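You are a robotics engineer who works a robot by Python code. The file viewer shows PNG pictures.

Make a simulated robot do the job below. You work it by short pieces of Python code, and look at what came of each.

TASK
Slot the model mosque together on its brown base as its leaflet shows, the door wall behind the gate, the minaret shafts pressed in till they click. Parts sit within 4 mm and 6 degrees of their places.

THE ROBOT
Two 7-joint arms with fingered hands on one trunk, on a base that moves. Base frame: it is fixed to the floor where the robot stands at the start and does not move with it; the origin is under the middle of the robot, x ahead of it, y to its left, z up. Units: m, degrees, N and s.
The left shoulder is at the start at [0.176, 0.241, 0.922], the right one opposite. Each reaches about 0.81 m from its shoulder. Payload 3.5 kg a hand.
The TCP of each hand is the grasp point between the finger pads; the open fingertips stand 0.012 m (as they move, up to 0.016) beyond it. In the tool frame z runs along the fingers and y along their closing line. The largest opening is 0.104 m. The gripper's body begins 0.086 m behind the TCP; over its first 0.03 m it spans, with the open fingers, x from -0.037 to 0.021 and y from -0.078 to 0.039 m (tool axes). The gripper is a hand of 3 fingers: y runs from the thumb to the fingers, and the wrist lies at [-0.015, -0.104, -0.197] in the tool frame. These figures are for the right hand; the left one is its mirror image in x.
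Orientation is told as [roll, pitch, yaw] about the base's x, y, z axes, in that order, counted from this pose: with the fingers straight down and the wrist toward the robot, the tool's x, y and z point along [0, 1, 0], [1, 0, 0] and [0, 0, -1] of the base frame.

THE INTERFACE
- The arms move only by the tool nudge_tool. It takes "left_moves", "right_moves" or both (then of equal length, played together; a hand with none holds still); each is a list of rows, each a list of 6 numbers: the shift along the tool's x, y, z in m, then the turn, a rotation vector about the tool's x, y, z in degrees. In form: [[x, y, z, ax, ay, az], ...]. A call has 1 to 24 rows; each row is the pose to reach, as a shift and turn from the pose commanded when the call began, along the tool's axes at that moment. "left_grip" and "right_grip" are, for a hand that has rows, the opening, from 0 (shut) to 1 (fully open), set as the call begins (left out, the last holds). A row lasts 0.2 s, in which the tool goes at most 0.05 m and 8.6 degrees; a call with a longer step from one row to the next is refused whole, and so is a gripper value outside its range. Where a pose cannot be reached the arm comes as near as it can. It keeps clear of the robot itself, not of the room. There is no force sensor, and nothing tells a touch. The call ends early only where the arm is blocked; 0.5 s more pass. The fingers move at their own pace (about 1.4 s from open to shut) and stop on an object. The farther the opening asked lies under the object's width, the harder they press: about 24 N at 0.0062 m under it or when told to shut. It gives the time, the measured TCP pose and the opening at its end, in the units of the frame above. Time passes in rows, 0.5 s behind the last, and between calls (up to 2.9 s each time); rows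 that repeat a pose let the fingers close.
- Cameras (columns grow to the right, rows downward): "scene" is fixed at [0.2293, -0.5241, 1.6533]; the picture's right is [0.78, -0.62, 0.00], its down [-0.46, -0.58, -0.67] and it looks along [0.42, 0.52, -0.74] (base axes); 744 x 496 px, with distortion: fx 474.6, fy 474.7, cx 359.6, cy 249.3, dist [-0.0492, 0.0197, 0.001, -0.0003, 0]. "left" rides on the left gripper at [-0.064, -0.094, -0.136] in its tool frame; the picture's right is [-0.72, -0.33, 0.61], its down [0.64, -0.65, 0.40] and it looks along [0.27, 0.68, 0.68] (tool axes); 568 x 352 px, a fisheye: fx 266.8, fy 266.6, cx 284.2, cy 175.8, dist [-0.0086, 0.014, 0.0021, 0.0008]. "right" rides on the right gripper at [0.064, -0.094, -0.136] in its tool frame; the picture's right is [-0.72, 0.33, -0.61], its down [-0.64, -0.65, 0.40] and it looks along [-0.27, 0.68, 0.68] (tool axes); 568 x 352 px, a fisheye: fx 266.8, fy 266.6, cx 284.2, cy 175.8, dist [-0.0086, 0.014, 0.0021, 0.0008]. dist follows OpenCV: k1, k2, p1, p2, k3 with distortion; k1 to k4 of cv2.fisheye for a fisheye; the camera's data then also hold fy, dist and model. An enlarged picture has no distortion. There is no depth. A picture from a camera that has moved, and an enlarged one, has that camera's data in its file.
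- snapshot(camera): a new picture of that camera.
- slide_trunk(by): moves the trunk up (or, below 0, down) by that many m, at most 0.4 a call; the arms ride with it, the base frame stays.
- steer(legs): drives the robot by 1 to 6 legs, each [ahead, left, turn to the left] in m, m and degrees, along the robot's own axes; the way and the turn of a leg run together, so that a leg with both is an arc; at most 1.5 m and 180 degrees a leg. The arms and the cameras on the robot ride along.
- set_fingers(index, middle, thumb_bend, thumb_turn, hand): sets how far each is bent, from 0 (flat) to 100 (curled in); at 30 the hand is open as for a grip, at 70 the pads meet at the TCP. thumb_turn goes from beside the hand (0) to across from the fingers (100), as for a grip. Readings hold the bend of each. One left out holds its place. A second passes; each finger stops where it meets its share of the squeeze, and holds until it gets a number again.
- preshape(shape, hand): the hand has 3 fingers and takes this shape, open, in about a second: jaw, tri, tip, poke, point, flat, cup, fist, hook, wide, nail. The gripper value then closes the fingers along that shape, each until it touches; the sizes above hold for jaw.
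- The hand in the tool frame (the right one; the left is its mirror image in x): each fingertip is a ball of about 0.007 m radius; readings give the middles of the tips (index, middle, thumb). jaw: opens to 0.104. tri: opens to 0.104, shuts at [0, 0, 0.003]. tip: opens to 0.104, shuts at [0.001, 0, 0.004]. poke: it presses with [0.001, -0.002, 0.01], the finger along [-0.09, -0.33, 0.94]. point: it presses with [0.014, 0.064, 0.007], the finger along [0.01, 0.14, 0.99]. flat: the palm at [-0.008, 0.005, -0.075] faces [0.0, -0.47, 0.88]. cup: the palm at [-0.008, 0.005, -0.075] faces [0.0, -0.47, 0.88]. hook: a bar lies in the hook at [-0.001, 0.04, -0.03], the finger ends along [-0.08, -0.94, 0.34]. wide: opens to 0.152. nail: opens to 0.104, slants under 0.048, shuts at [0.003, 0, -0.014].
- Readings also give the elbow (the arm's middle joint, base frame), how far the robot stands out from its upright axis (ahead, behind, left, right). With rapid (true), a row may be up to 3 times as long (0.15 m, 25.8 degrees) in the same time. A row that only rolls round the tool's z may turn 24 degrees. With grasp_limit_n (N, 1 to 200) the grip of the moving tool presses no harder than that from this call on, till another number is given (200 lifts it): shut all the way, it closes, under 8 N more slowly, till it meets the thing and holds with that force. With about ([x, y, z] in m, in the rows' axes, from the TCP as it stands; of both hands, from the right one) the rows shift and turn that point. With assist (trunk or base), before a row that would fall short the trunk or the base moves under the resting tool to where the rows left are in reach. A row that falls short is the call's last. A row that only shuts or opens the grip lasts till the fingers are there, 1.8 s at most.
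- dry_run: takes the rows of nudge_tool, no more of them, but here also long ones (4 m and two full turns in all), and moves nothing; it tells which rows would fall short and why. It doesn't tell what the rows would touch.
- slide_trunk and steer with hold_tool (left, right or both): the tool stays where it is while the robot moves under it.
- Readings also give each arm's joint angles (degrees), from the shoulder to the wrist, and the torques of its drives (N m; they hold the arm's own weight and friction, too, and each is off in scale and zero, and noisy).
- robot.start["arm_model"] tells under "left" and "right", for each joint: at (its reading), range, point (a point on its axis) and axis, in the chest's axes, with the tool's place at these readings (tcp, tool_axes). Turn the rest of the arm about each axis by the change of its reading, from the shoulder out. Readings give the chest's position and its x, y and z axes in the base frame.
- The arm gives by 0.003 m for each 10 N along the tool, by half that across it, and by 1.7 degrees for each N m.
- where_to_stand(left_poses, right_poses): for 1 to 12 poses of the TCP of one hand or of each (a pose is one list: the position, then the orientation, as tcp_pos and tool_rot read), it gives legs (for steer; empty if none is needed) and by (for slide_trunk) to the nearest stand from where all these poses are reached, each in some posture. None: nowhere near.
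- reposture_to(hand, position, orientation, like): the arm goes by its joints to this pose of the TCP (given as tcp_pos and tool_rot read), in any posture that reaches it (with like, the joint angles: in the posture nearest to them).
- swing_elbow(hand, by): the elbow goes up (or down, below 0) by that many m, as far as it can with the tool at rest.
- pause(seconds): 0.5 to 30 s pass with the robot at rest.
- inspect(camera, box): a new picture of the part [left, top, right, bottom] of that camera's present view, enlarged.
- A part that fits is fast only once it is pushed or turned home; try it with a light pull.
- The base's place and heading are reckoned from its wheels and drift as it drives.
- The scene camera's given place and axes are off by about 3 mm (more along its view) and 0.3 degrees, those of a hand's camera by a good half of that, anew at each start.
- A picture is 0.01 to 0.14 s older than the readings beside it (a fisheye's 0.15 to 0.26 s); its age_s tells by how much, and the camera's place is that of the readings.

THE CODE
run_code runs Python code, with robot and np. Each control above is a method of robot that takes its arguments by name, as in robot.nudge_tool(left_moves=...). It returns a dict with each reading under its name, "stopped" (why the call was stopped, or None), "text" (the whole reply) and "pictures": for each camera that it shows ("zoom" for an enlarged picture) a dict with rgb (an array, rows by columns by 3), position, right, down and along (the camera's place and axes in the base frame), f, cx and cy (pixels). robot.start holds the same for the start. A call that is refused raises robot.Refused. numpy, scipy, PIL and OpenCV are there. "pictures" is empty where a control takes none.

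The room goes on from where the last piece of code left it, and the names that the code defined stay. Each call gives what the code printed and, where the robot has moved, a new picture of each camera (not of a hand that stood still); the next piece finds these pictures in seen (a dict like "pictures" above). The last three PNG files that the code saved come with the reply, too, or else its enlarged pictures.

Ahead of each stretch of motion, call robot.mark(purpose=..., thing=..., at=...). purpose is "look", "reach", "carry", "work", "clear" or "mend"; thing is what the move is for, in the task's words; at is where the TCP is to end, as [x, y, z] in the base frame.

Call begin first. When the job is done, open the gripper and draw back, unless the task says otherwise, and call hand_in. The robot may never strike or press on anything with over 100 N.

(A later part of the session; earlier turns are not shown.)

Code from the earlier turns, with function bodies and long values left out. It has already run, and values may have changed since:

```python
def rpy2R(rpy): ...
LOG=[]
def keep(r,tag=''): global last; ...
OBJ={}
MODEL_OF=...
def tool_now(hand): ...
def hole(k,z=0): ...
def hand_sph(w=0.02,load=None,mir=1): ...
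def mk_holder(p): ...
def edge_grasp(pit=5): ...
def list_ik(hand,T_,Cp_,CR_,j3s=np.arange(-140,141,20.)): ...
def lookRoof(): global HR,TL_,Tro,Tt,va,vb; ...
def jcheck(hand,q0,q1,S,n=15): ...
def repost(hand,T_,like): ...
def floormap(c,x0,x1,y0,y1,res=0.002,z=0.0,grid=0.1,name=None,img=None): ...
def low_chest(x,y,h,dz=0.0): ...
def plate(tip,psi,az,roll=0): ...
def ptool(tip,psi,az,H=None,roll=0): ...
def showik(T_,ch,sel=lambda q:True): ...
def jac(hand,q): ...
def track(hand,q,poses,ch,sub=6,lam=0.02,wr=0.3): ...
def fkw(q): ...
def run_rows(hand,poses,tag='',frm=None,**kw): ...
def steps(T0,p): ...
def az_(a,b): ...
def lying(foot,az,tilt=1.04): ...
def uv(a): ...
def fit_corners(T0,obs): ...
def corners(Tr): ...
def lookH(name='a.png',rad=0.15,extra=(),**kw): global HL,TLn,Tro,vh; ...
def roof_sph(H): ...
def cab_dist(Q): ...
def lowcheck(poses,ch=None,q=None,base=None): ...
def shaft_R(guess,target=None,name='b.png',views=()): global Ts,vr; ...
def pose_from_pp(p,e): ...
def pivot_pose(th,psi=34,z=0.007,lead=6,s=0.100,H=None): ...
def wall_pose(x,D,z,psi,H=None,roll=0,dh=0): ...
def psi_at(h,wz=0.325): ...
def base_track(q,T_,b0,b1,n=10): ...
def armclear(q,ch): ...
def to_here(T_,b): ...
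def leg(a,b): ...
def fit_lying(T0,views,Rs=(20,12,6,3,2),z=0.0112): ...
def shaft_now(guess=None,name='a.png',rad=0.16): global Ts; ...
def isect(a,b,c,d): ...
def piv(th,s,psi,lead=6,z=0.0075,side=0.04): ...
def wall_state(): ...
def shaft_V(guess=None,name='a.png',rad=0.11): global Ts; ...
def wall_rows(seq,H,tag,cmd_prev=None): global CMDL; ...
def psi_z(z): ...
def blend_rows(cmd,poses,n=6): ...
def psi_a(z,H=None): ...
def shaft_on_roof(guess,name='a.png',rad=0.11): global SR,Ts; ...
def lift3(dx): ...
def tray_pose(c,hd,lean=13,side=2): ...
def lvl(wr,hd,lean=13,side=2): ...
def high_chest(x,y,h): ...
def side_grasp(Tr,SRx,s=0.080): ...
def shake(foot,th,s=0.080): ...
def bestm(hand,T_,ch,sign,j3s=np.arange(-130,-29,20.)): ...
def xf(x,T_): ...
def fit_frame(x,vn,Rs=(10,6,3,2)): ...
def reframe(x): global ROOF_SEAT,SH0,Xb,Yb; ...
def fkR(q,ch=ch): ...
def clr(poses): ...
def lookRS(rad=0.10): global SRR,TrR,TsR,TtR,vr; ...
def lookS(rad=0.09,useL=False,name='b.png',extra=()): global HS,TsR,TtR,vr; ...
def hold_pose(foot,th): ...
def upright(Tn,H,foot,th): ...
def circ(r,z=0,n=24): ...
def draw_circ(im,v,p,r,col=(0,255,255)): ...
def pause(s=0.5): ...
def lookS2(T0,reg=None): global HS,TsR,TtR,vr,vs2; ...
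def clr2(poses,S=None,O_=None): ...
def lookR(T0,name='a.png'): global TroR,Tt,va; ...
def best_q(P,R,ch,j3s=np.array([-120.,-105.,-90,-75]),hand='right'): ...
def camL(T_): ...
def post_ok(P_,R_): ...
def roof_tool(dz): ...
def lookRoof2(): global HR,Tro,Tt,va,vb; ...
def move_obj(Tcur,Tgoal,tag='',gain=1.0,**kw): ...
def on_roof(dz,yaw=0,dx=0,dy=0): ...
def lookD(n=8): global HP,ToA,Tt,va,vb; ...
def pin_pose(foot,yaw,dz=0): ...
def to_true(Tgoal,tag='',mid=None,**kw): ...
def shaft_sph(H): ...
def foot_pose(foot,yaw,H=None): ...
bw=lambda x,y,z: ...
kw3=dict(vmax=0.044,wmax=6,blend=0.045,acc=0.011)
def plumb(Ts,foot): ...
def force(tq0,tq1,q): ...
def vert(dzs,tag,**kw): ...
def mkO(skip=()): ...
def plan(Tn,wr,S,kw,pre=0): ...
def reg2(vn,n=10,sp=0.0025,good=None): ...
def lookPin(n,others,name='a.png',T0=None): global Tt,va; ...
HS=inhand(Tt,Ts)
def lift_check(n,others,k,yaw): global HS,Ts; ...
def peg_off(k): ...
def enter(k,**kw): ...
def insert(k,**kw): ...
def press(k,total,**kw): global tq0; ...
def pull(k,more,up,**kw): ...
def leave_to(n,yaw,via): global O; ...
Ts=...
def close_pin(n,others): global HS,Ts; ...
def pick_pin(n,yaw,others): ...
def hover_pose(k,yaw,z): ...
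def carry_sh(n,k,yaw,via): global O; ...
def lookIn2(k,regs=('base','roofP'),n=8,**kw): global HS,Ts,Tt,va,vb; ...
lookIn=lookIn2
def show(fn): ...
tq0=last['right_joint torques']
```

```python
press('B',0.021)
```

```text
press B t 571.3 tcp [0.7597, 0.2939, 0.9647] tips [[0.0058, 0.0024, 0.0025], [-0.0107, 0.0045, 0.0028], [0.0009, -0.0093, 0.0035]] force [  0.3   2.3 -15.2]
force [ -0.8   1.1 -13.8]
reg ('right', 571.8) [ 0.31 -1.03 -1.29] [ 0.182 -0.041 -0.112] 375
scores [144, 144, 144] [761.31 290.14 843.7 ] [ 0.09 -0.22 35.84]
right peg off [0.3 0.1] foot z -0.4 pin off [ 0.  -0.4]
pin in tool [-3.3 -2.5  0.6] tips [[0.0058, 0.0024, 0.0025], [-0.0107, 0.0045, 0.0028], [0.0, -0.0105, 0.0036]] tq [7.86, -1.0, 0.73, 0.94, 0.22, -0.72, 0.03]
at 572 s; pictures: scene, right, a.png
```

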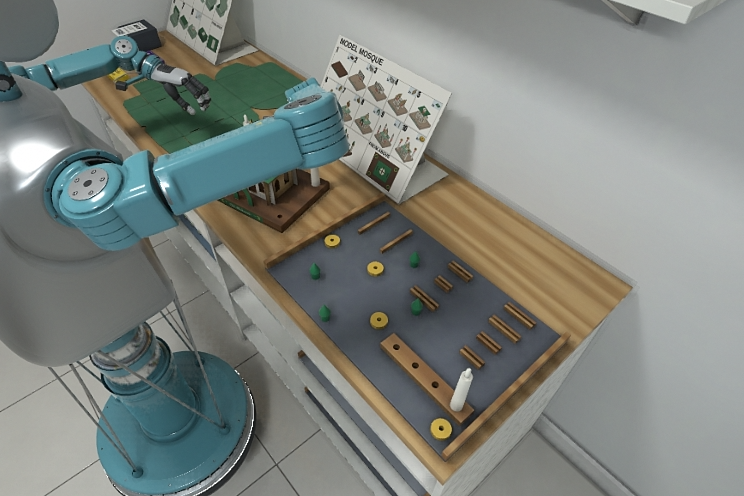

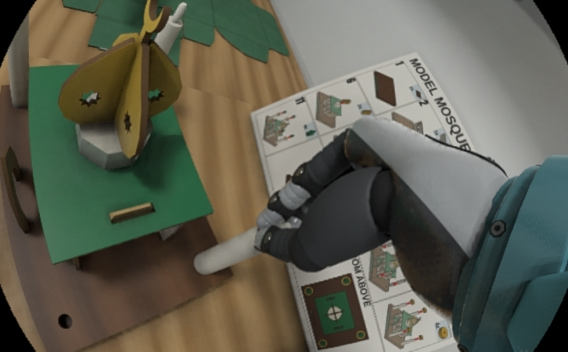

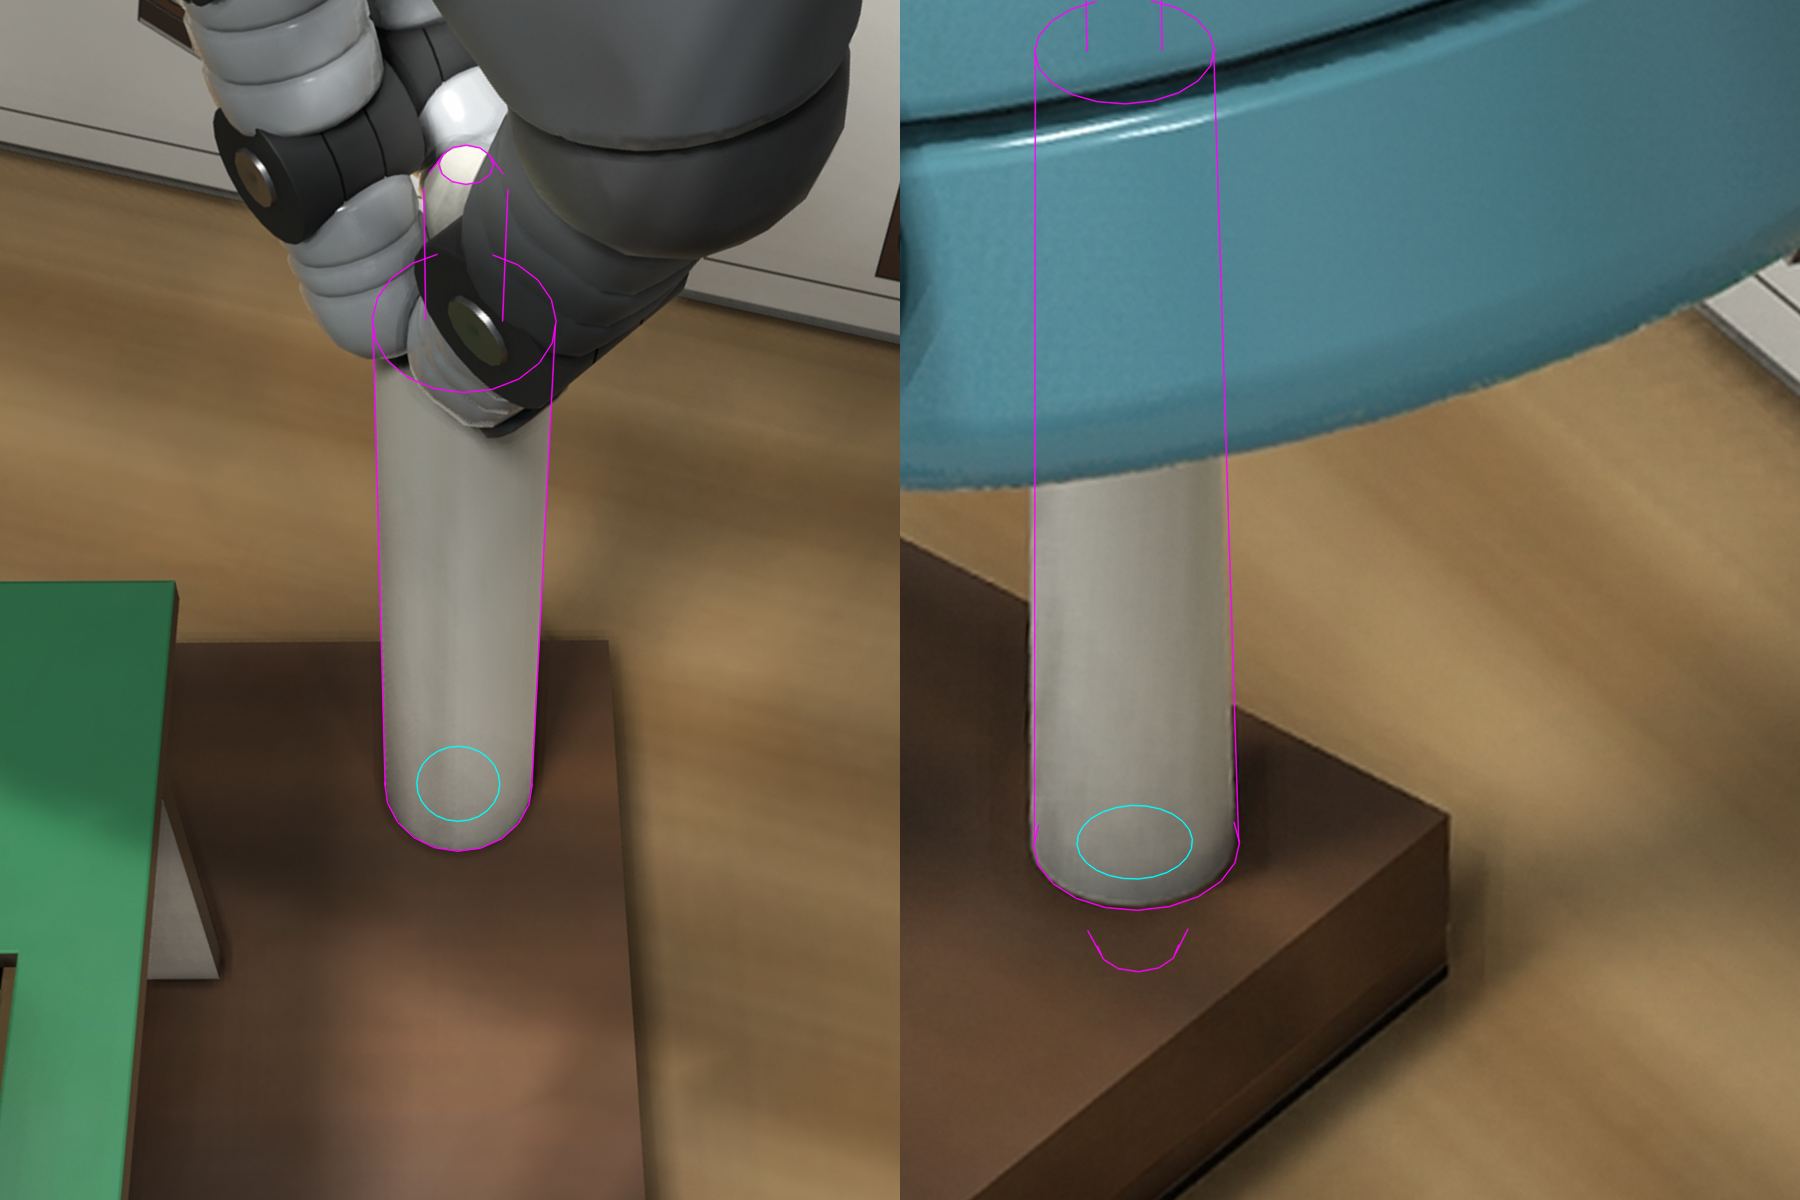

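```python
pull('B',0.002,0.016)
```

```text
press+pull B t 573.5 tcp [0.7577, 0.293, 0.9689] tips [[0.0062, 0.0014, 0.0031], [-0.0112, 0.0052, 0.0034], [-0.0005, -0.0075, 0.0034]] force [-0.3  2.7  1.1]
force [-0.1  2.5  1. ]
reg ('right', 574.0) [ 1.19 -0.59 -0.81] [ 0.223 -0.022 -0.123] 379
scores [135, 127, 127, 25] [761.32 290.09 843.83] [ 0.01 -0.13 35.92]
right peg off [0.3 0. ] foot z -0.3 pin off [ 0.1 -0.2]
pin in tool [-3.5 -1.1  5. ] tips [[0.0062, 0.0014, 0.0031], [-0.012, 0.0046, 0.0043], [-0.0005, -0.0075, 0.0034]] tq [15.92, -1.19, 6.92, -0.65, 0.04, 1.1, 0.23]
at 574 s; pictures: scene, right, a.png
```

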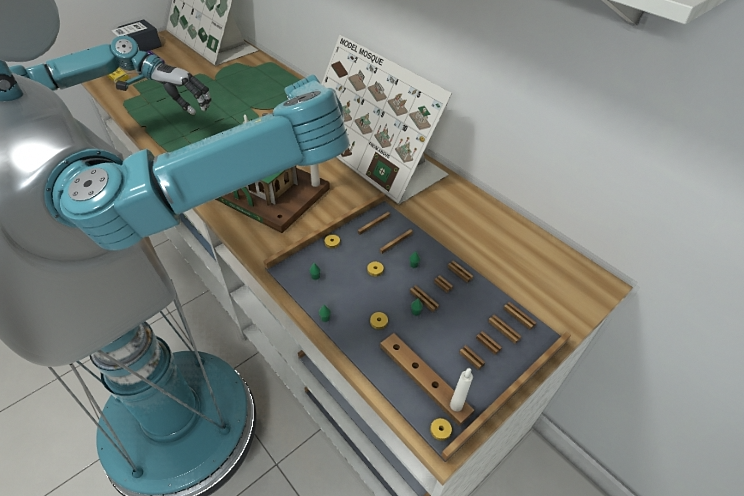

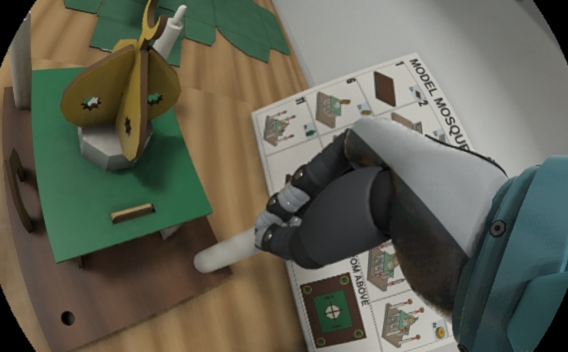

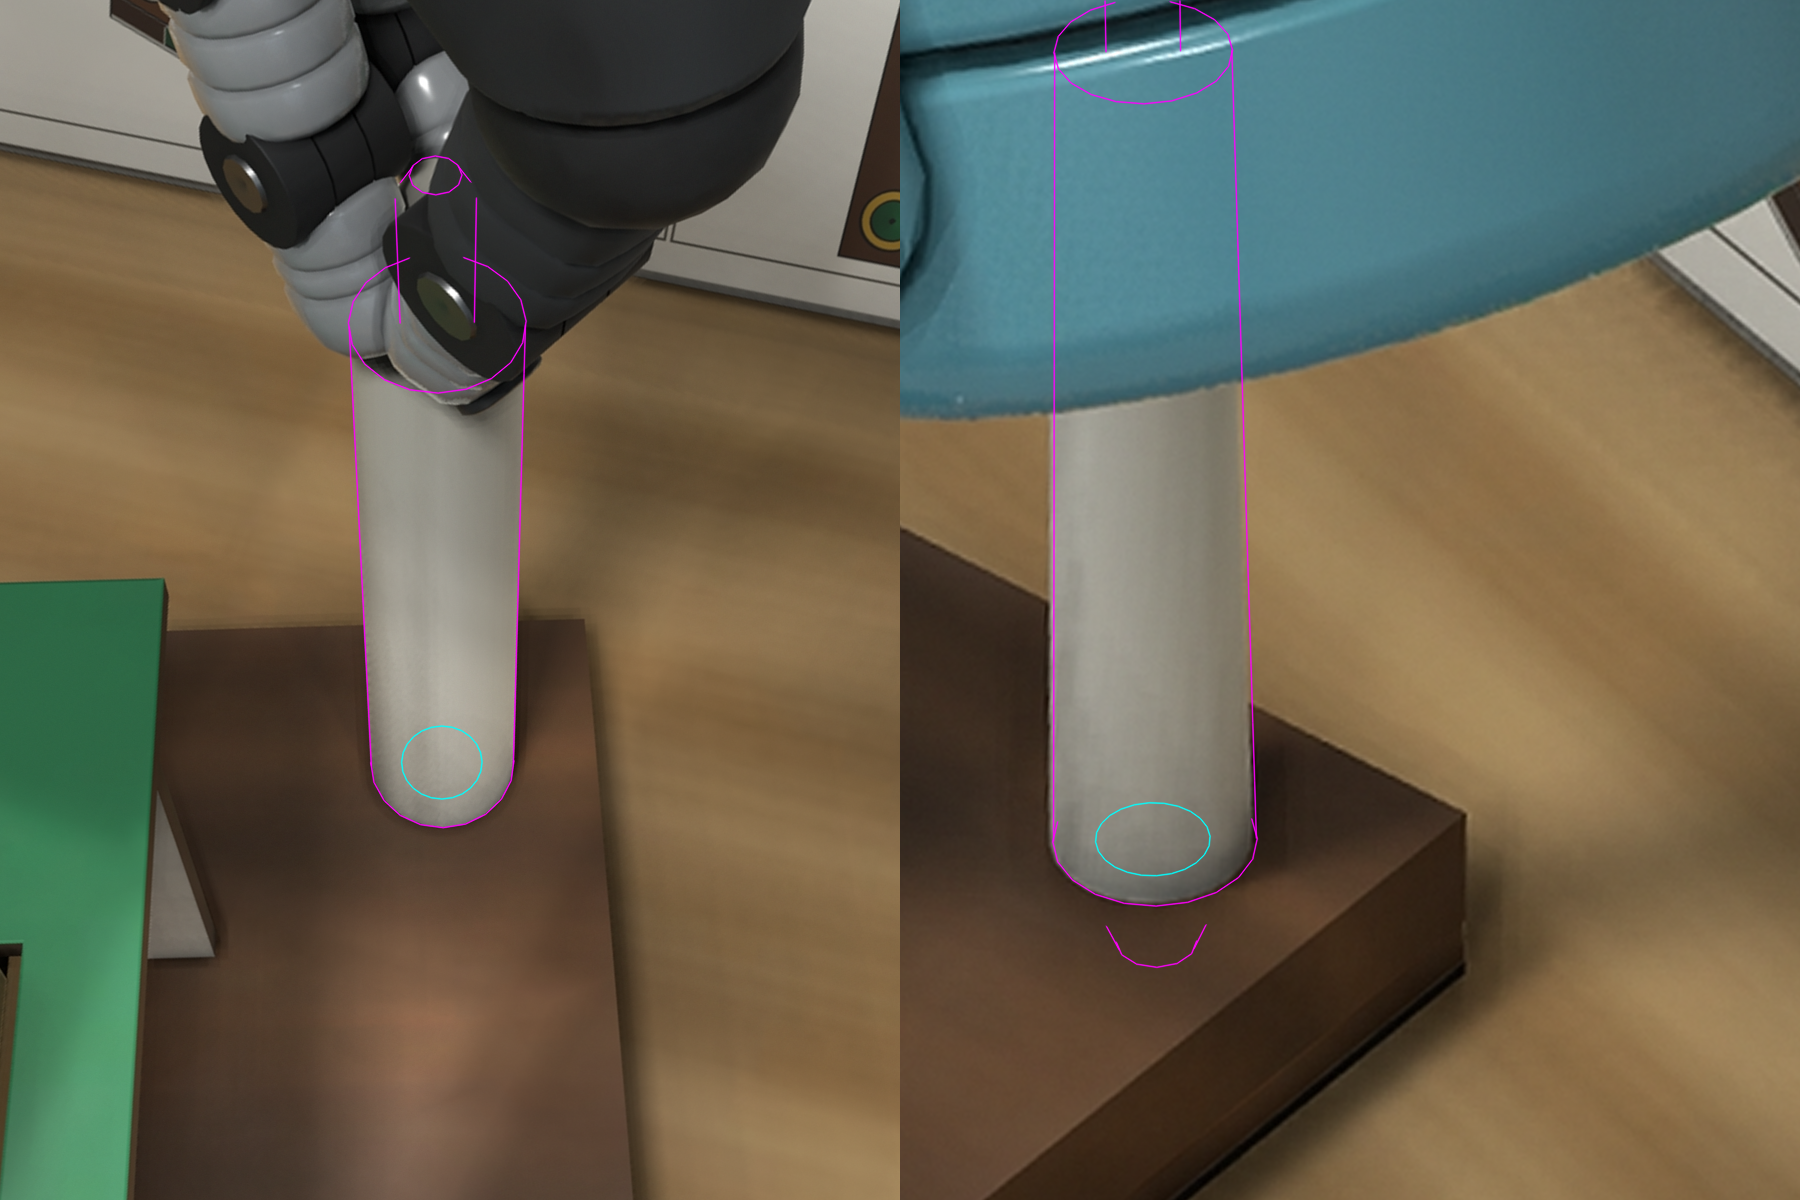

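```python
vert([0.0015,0.0028],'pull B');pause();print('force',force(tq0,last['right_joint torques'],last['right_joint angles']));lookIn('B',n=4)
```

```text
pull B t 574.5 tcp [0.7577, 0.294, 0.9724] tips [[0.0062, 0.0014, 0.0031], [-0.012, 0.0058, 0.0042], [-0.0005, -0.0075, 0.0034]] force [-2.2  1.1  3.3]
force [-0.9  2.4  1.7]
reg ('right', 575.0) [ 0.73 -1.4  -1.59] [ 0.149 -0.006 -0.077] 377
scores [139, 139, 139, 128] [761.41 290.01 843.63] [-0.02 -0.15 35.88]
right peg off [ 0.4 -0.1] foot z -0.5 pin off [ 0.1 -0.2]
pin in tool [-3.9 -1.   7.7] tips [[0.0062, 0.0014, 0.0031], [-0.012, 0.0058, 0.0042], [-0.0005, -0.0075, 0.0034]] tq [16.04, -1.28, 7.13, -0.37, 0.1, 1.1, 0.24]
at 575 s; pictures: scene, a.png
```

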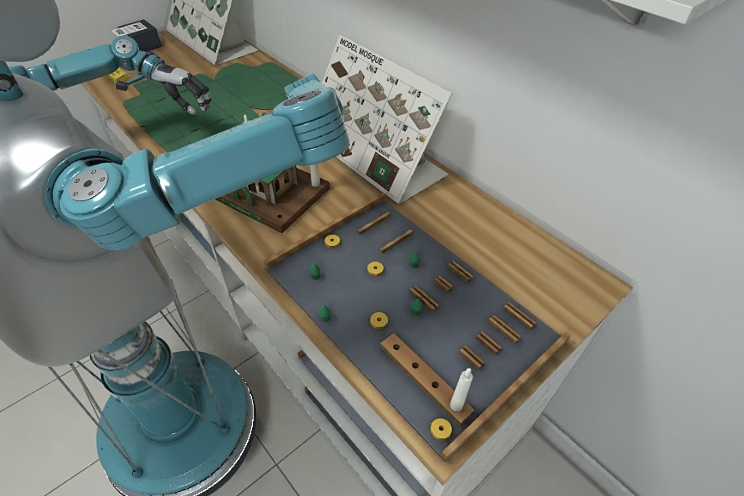

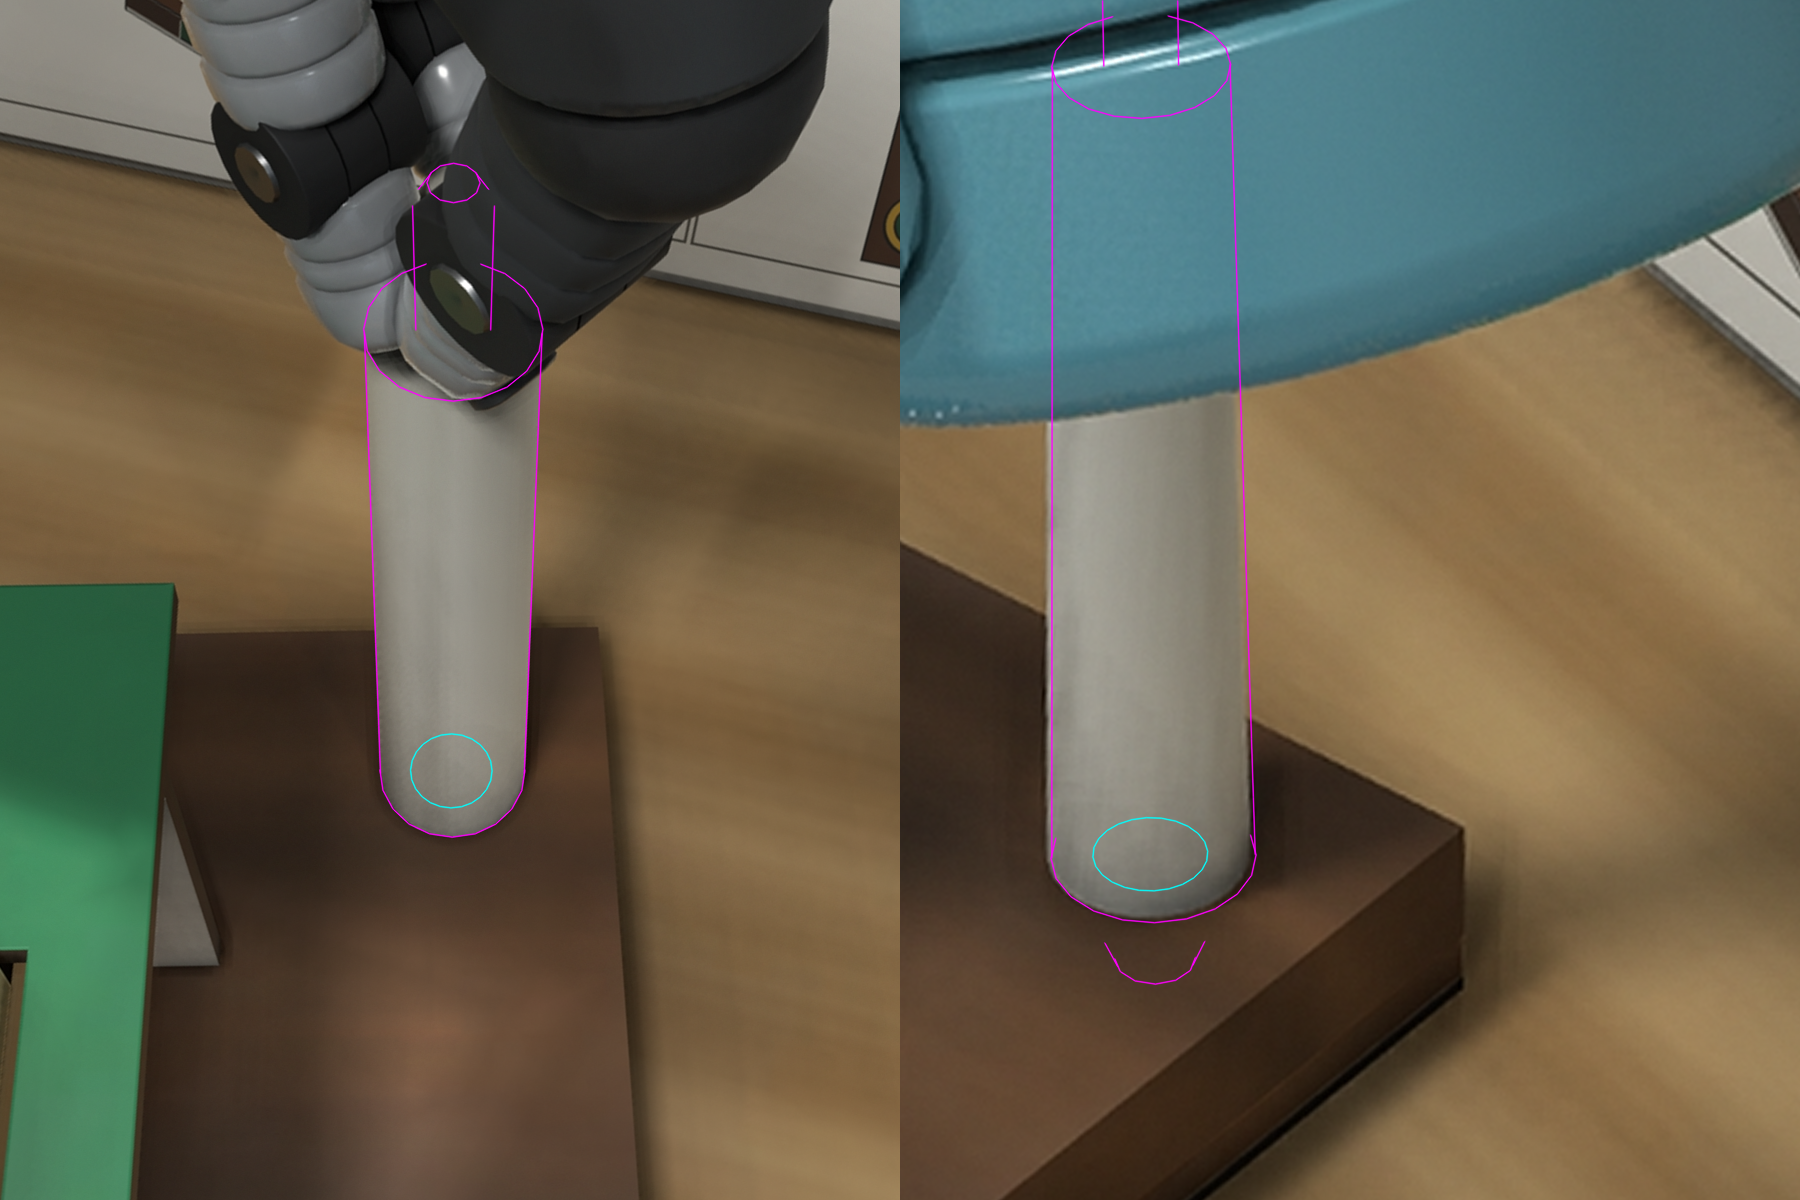

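```python
OBJ['shB']=(hole('B',0),OBJ['shA'][1]);MODEL_OF['shB']=MODEL_OF['shA']
via=[(np.array([0.70,0.10,1.035]),rpy2R([0,0,35]))]
ok=leave_to('sh3',10,via)
if ok: Ts=lookPin('sh3',['sh3','rg3'])
```

```text
t 576.6 w 0.0236 [62.0, 61.0, 61.0, 100.0] [[0.0052, 0.018, 0.0037], [-0.0109, 0.0194, 0.0042], [-0.0005, -0.0191, 0.0029]] [0.7575, 0.2935, 0.9731] [-0.3, -2.2, 49.7]
rows 18 {'sh3': (15, 89), 'shB': (8, 2)} q end [140, 112, -112, 71, 93, -74, -41] margin 21 j6max -33 err 0.2 acc 35
right t 580.5 rows 18 at [ 591.1 -362.5  997.7] [ 0.34  0.2  10.02] err [ 2.2 -1.   0.9] [0.3  0.26 0.02] w 0.0234 q [136.9, 110.3, -111.1, 69.6, 95.9, -72.9, -41.6] tq [1.21, -9.24, 5.54, 2.17, 0.31, 0.42, 0.11]
reg ('right', 581.0) [-1.11  0.35 -0.14] [ 0.066 -0.05  -0.078] 236
scores [134, 134, 134, 133, 133, 133] [ 588.91 -360.91  844.04] [ 0.03  0.   -1.24]
pin in tool [ 1.2 -0.9 33.3] foot off [ 0.1 -0.  -0.3] axis [ 0.    -0.001  1.   ]
at 581 s; pictures: scene, right, a.png
```

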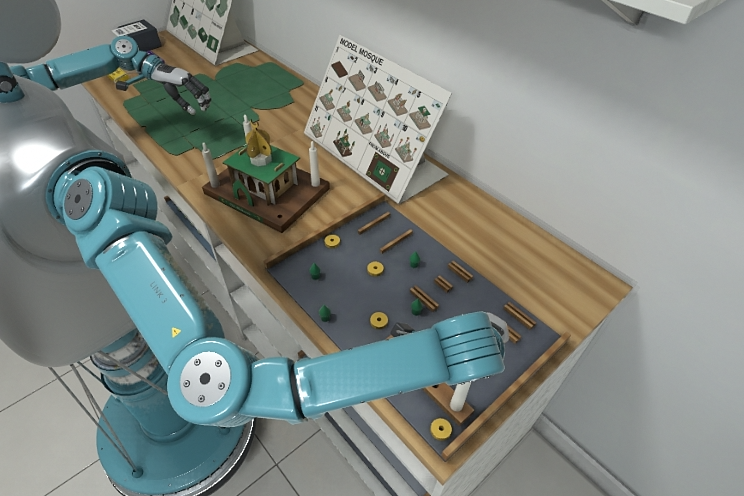

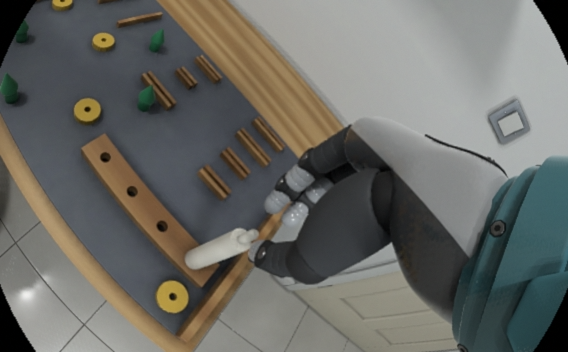

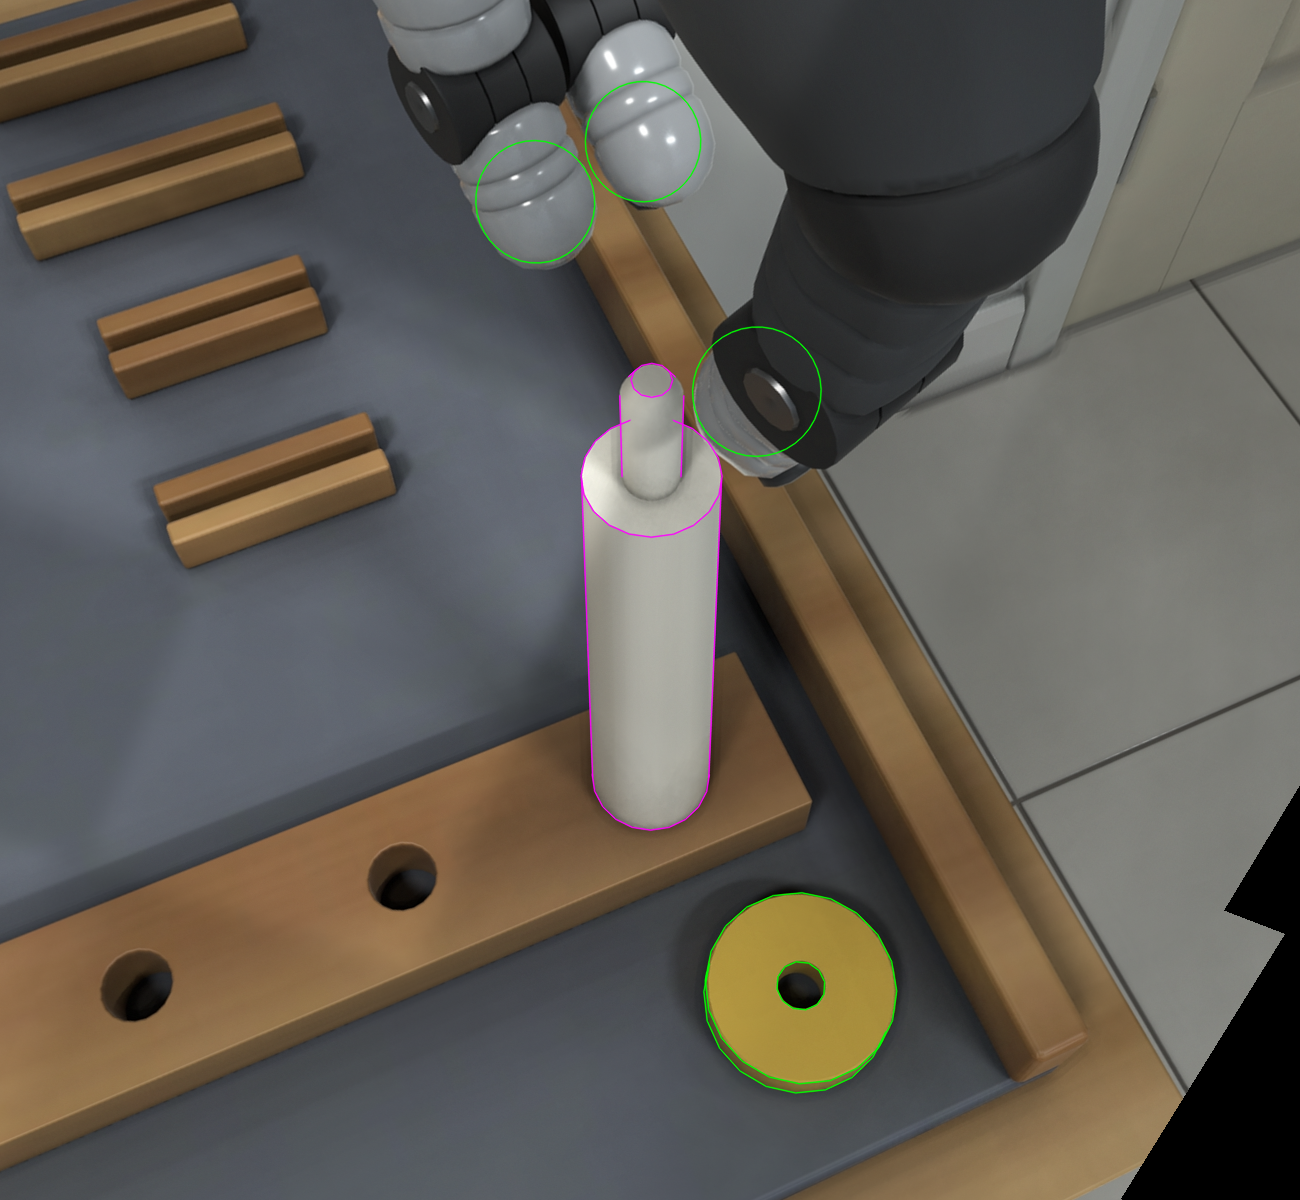

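```python
print(pick_pin('sh3',10,['sh3','rg3']))
```

```text
right t 582.1 rows 4 at [ 591.  -362.7  965.8] [-0.28 -0.08 10.38] err [ 0.9 -0.8 -0.4] [-0.19 -0.18  0.3 ] w 0.0234 q [137.1, 111.6, -116.4, 69.4, 97.9, -67.8, -44.4] tq [2.08, -10.43, 5.37, 1.98, 0.43, 0.44, 0.13]
reg ('right', 582.6) [-1.11  0.55 -0.26] [ 0.083 -0.011 -0.129] 230
scores [131, 131, 131, 131, 131, 131] [ 588.93 -360.85  844.18] [ 0.05 -0.04 -1.24]
pin in tool [ 1.3 -0.8  2.8] foot off [ 0.2  0.1 -0.1] axis [-0.001 -0.001  1.   ]
trim [ 0.7 -0.8  0.2]
584.4 [[0.0063, 0.0073, 0.0039], [-0.011, 0.0024, 0.0039], [-0.0006, -0.0092, 0.0034]]
[[0.0063, 0.0073, 0.0039], [-0.0115, 0.0029, 0.0028], [-0.0006, -0.0092, 0.0034]]
reg ('right', 584.9) [-1.11  1.12  1.14] [-0.009  0.054  0.037] 129
scores [110, 110, 110, 110, 110, 96] [ 588.14 -360.94  845.67] [ 0.95 -0.35 -1.25]
pin in tool [-1.  -1.2  2.9] foot off [-0.6 -0.   1.4] axis [-0.006 -0.016  1.   ]
True
at 585 s; pictures: scene, right, a.png
```

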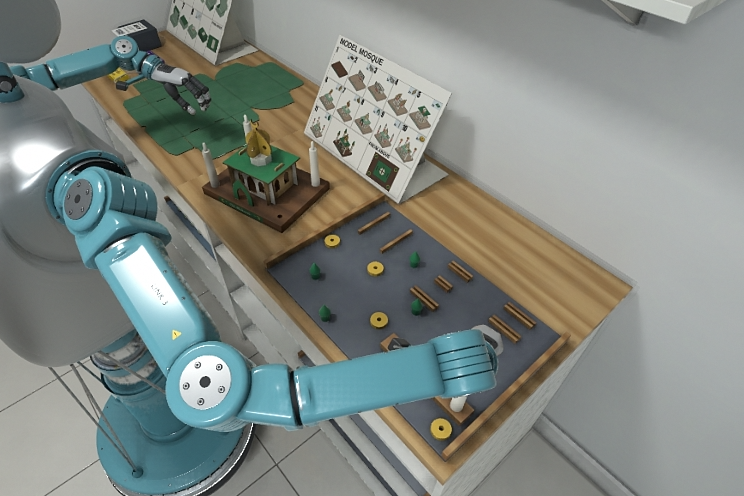

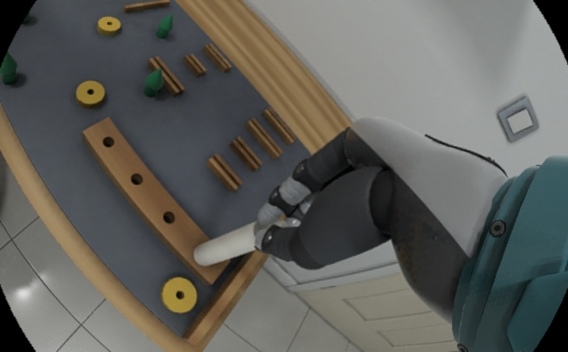

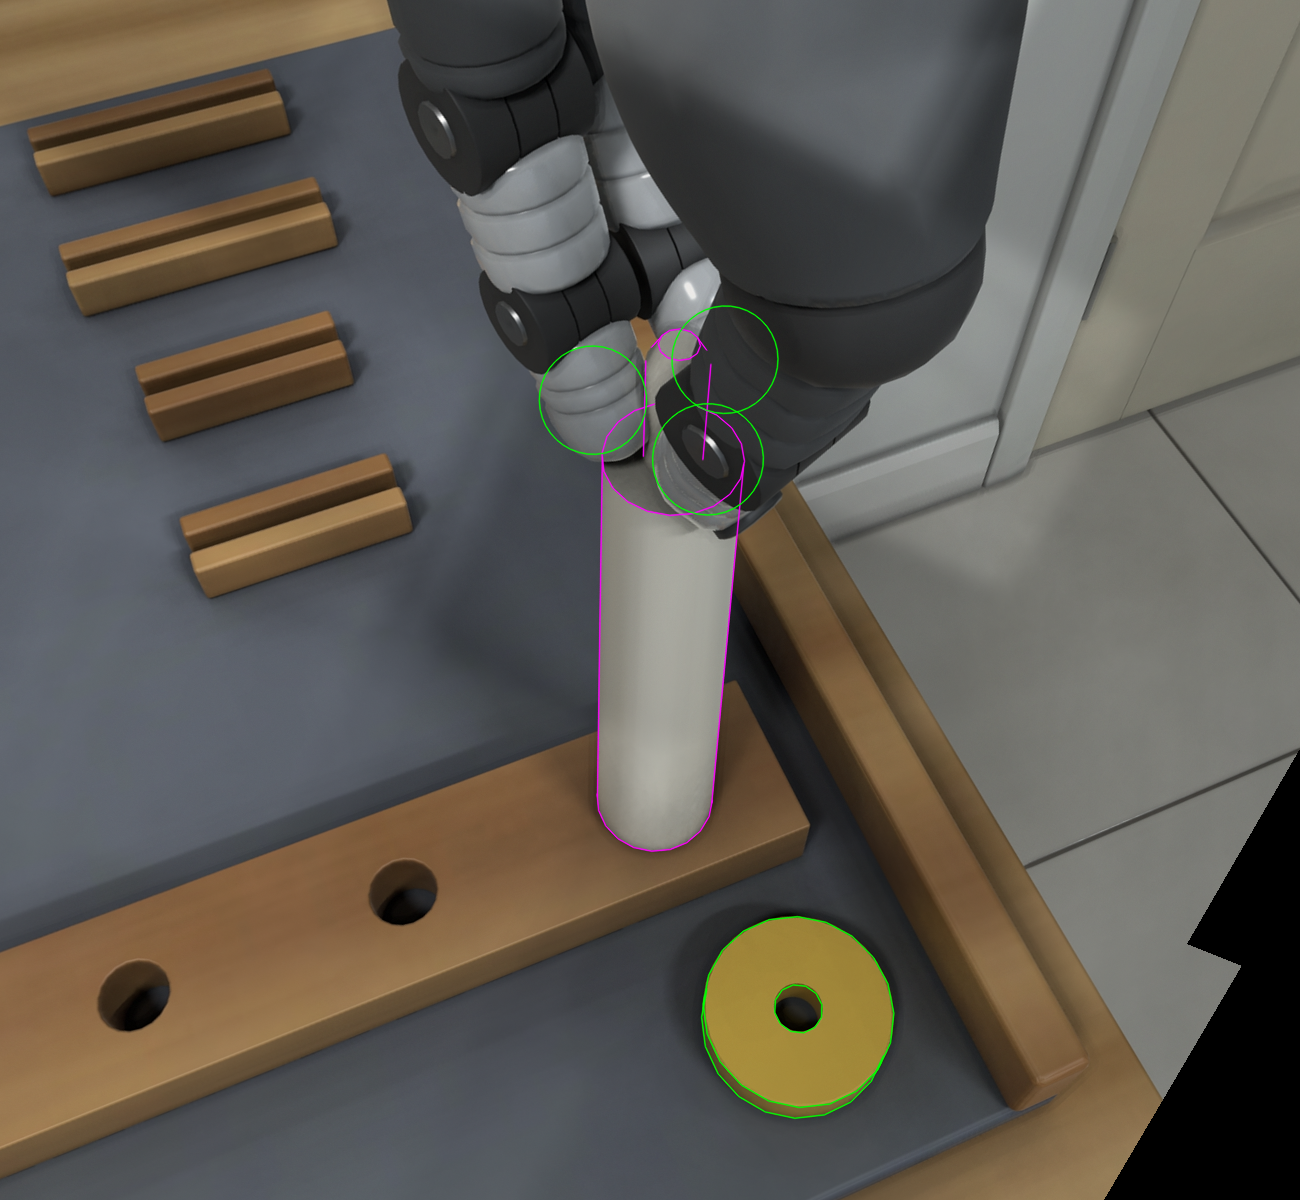

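```python
for i,(t,r) in enumerate(LOG):
    if t=='grip pin' or t.startswith('carry sh'): print(i,t,r['clock'],r['right_fingertips'])
Tn=tool_now('right');O=mkO(('sh3',))
for yaw in (50,60,70,80):
    via=[(np.array([0.61,-0.02,1.05]),rpy2R([0,-1.5,(10+yaw)/2+5]))]
    wr=[(Tn[0]+[0,0,0.04],Tn[1]),(Tn[0]+[0.025,0.05,0.085],Tn[1])]+via+[hover_pose('C',yaw,0.07),hover_pose('C',yaw,0.027),hover_pose('C',yaw,0.0)]
    plan(Tn,wr,np.r_[hand_sph(0.004),shaft_sph(HS)],kw3)
```

```text
234 grip pin 499.3 [[0.0057, 0.01, 0.0042], [-0.0108, 0.0082, 0.0037], [0.0002, -0.0085, 0.0032]]
238 carry sh0 508.0 [[0.0062, 0.0084, 0.0022], [-0.0109, 0.0054, 0.0032], [0.0007, -0.006, 0.0033]]
251 grip pin 525.2 [[0.0051, 0.003, 0.0033], [-0.0111, 0.0075, 0.0036], [0.0, -0.004, 0.0021]]
256 grip pin 531.9 [[0.0053, 0.0065, 0.0044], [-0.0108, 0.0039, 0.0023], [-0.001, -0.0097, 0.0031]]
259 carry sh1 538.8 [[0.0056, 0.006, 0.0036], [-0.0108, 0.0043, 0.0033], [0.0008, -0.0077, 0.0022]]
275 grip pin 557.1 [[0.0061, 0.0058, 0.0036], [-0.0111, 0.0045, 0.0028], [0.0002, -0.0108, 0.0031]]
277 carry sh2 562.2 [[0.0058, 0.0049, 0.0024], [-0.0114, 0.0041, 0.0028], [-0.0004, -0.0096, 0.0021]]
299 grip pin 584.4 [[0.0063, 0.0073, 0.0039], [-0.011, 0.0024, 0.0039], [-0.0006, -0.0092, 0.0034]]
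rows 21 {'house': (18, 89), 'rg3': (21, 0), 'base': (-9, 89), 'rim': (18, 3), 'roof': (19, 76)} q end [111, 50, -117, 129, 52, -44, 57] margin 8 j6max -44 err 0.2 acc 28
rows 21 {'house': (18, 89), 'rg3': (21, 0), 'base': (-9, 89), 'rim': (18, 3), 'roof': (19, 76)} q end [112, 51, -119, 126, 62, -36, 39] margin 11 j6max -36 err 0.2 acc 28
rows 21 {'house': (19, 89), 'cp2': (44, 54), 'rg3': (21, 0), 'base': (-9, 89), 'rim': (18, 3), 'roof': (20, 76)} q end [114, 50, -121, 122, 79, -30, 16] margin 14 j6max -30 err 0.2 acc 28
rows 21 {'house': (19, 89), 'cp2': (44, 54), 'rg3': (21, 0), 'base': (-9, 89), 'rim': (18, 3), 'roof': (20, 76)} q end [114, 49, -122, 118, 99, -29, -10] margin 18 j6max -29 err 0.2 acc 28
at 585 s; pictures: none, as the robot has not moved
```

```python
yaw=72
via=[(np.array([0.61,-0.02,1.05]),rpy2R([0,-1.5,46]))]
if carry_sh('sh3','C',yaw,via):
    lookIn('C',regs=('base','roofP','gateP'))
```

```text
rows 20 {'house': (19, 84), 'cp2': (44, 55), 'rg3': (21, 0), 'base': (9, 89), 'rim': (18, 0), 'roof': (20, 80)} q end [118, 51, -120, 122, 88, -32, 9] margin 15 j6max -32 err 0.2 acc 29
[[0.0002, 0.0003, 0.0093], [0.001, 0.0016, 0.0289], [0.0077, 0.015, 0.0527], [0.02, 0.0446, 0.0758]]
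right t 589.3 rows 20 at [618.5 249.4 993.5] [ 0.28 -2.89 71.48] err [1.6 1.7 0.9] [ 0.27  0.21 -0.51] w 0.0007 q [118.4, 50.0, -120.8, 121.3, 89.0, -31.4, 8.8] tq [11.1, -1.56, 5.43, -0.27, -0.04, 0.62, 0.18]
reg ('right', 590.3) [ 1.3   2.5  -1.29] [-0.163  0.08  -0.04 ] 562
scores [153, 153, 153, 153, 132, 34] [620.6  249.49 871.13] [ 0.09  0.56 59.66]
right peg off [1.2 1.8] foot z 27.0 pin off [2.1 2.8]
pin in tool [-1.8 -0.4  2. ] tips [[0.0055, 0.0066, 0.0044], [-0.0115, 0.0029, 0.0028], [0.0003, -0.0087, 0.0027]] tq [11.16, -0.96, 5.41, -0.2, 0.0, 0.61, 0.15]
at 590 s; pictures: scene, right, a.png
```

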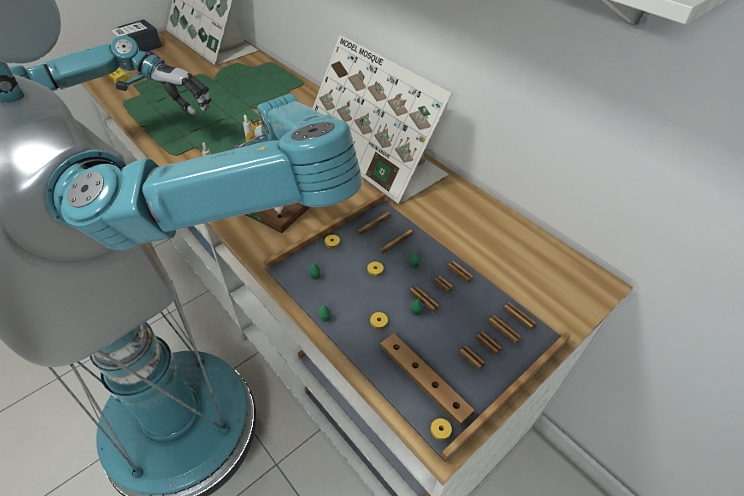

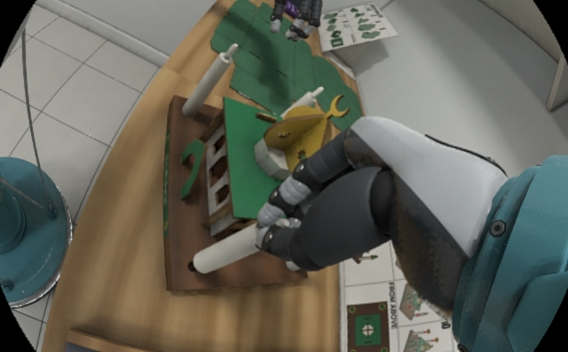

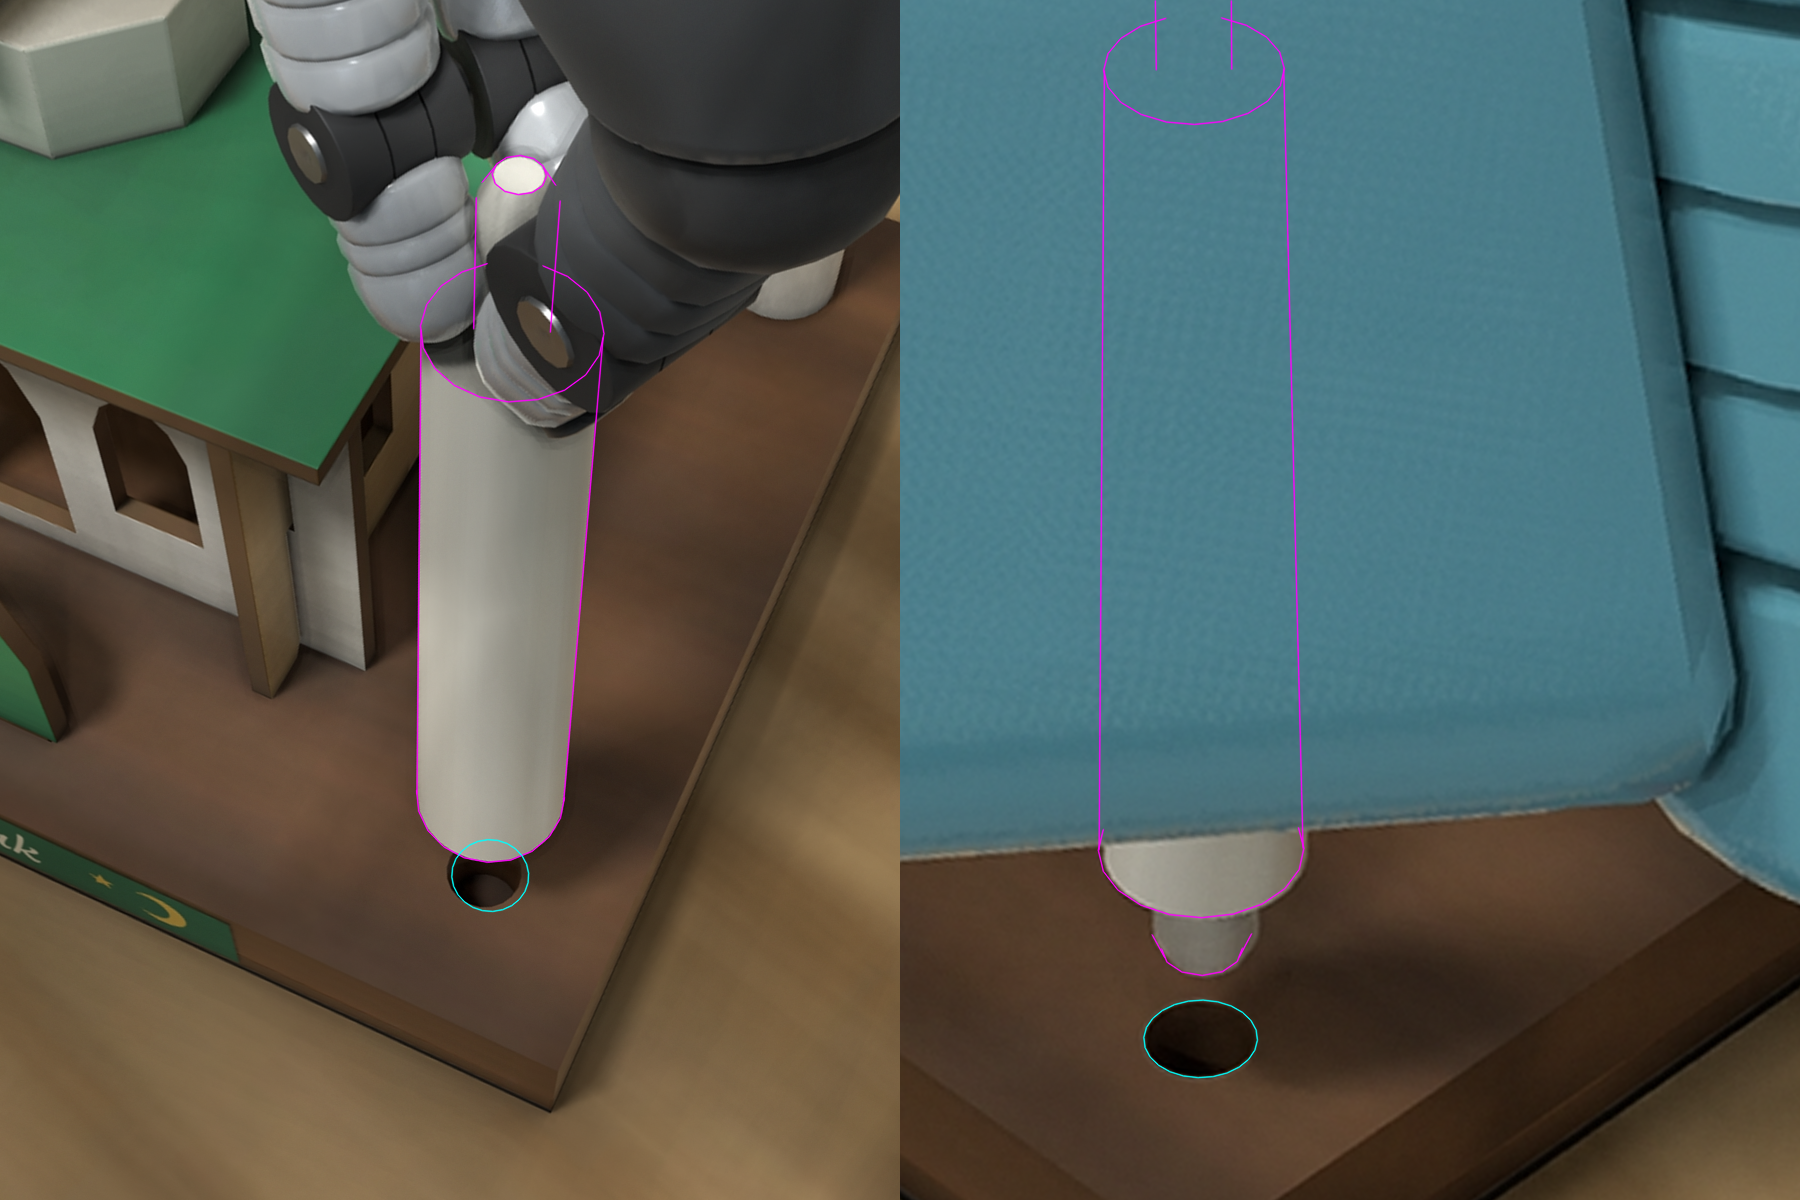

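```python
lookIn('C',regs=('base',),n=4)
move_obj(Ts,plumb(Ts,hole('C',0)+[0,0,0.0172]),tag='align C',vmax=0.005,acc=0.003);pause();lookIn('C',regs=('base',),n=6)
```

```text
reg ('right', 590.3) [ 0.28  1.52 -0.89] [ 0.002 -0.061 -0.033] 272
scores [155, 155, 155, 142] [620.27 249.27 871.88] [ 0.02  0.34 59.66]
right peg off [1.  1.6] foot z 27.8 pin off [1.4 2.3]
pin in tool [-1.8 -0.4  2.1] tips [[0.0055, 0.0066, 0.0044], [-0.0115, 0.0029, 0.0028], [0.0003, -0.0087, 0.0027]] tq [11.16, -0.96, 5.41, -0.2, 0.0, 0.61, 0.15]
right t 591.4 rows 3 at [616.  246.2 982.4] [ 0.02 -3.32 71.66] err [-1.2 -0.8 -0.9] [ 0.04 -0.14  0.18] w 0.0007 q [117.0, 50.6, -121.6, 122.2, 85.2, -30.1, 10.6] tq [11.01, -1.04, 5.35, 0.11, -0.03, 0.64, 0.21]
reg ('right', 591.9) [ 0.6   3.05 -2.41] [ 0.065  0.033 -0.184] 244
scores [157, 157, 157, 157, 157, 157] [618.59 248.3  859.03] [-0.04 -0.19 59.7 ]
right peg off [-0.6  0.8] foot z 14.9 pin off [-1.   0.4]
pin in tool [-1.9 -0.3  2.2] tips [[0.0055, 0.0066, 0.0044], [-0.0115, 0.0029, 0.0028], [0.0003, -0.0087, 0.0027]] tq [11.35, -1.09, 5.52, -0.2, 0.02, 0.59, 0.13]
at 592 s; pictures: scene, right, a.png
```

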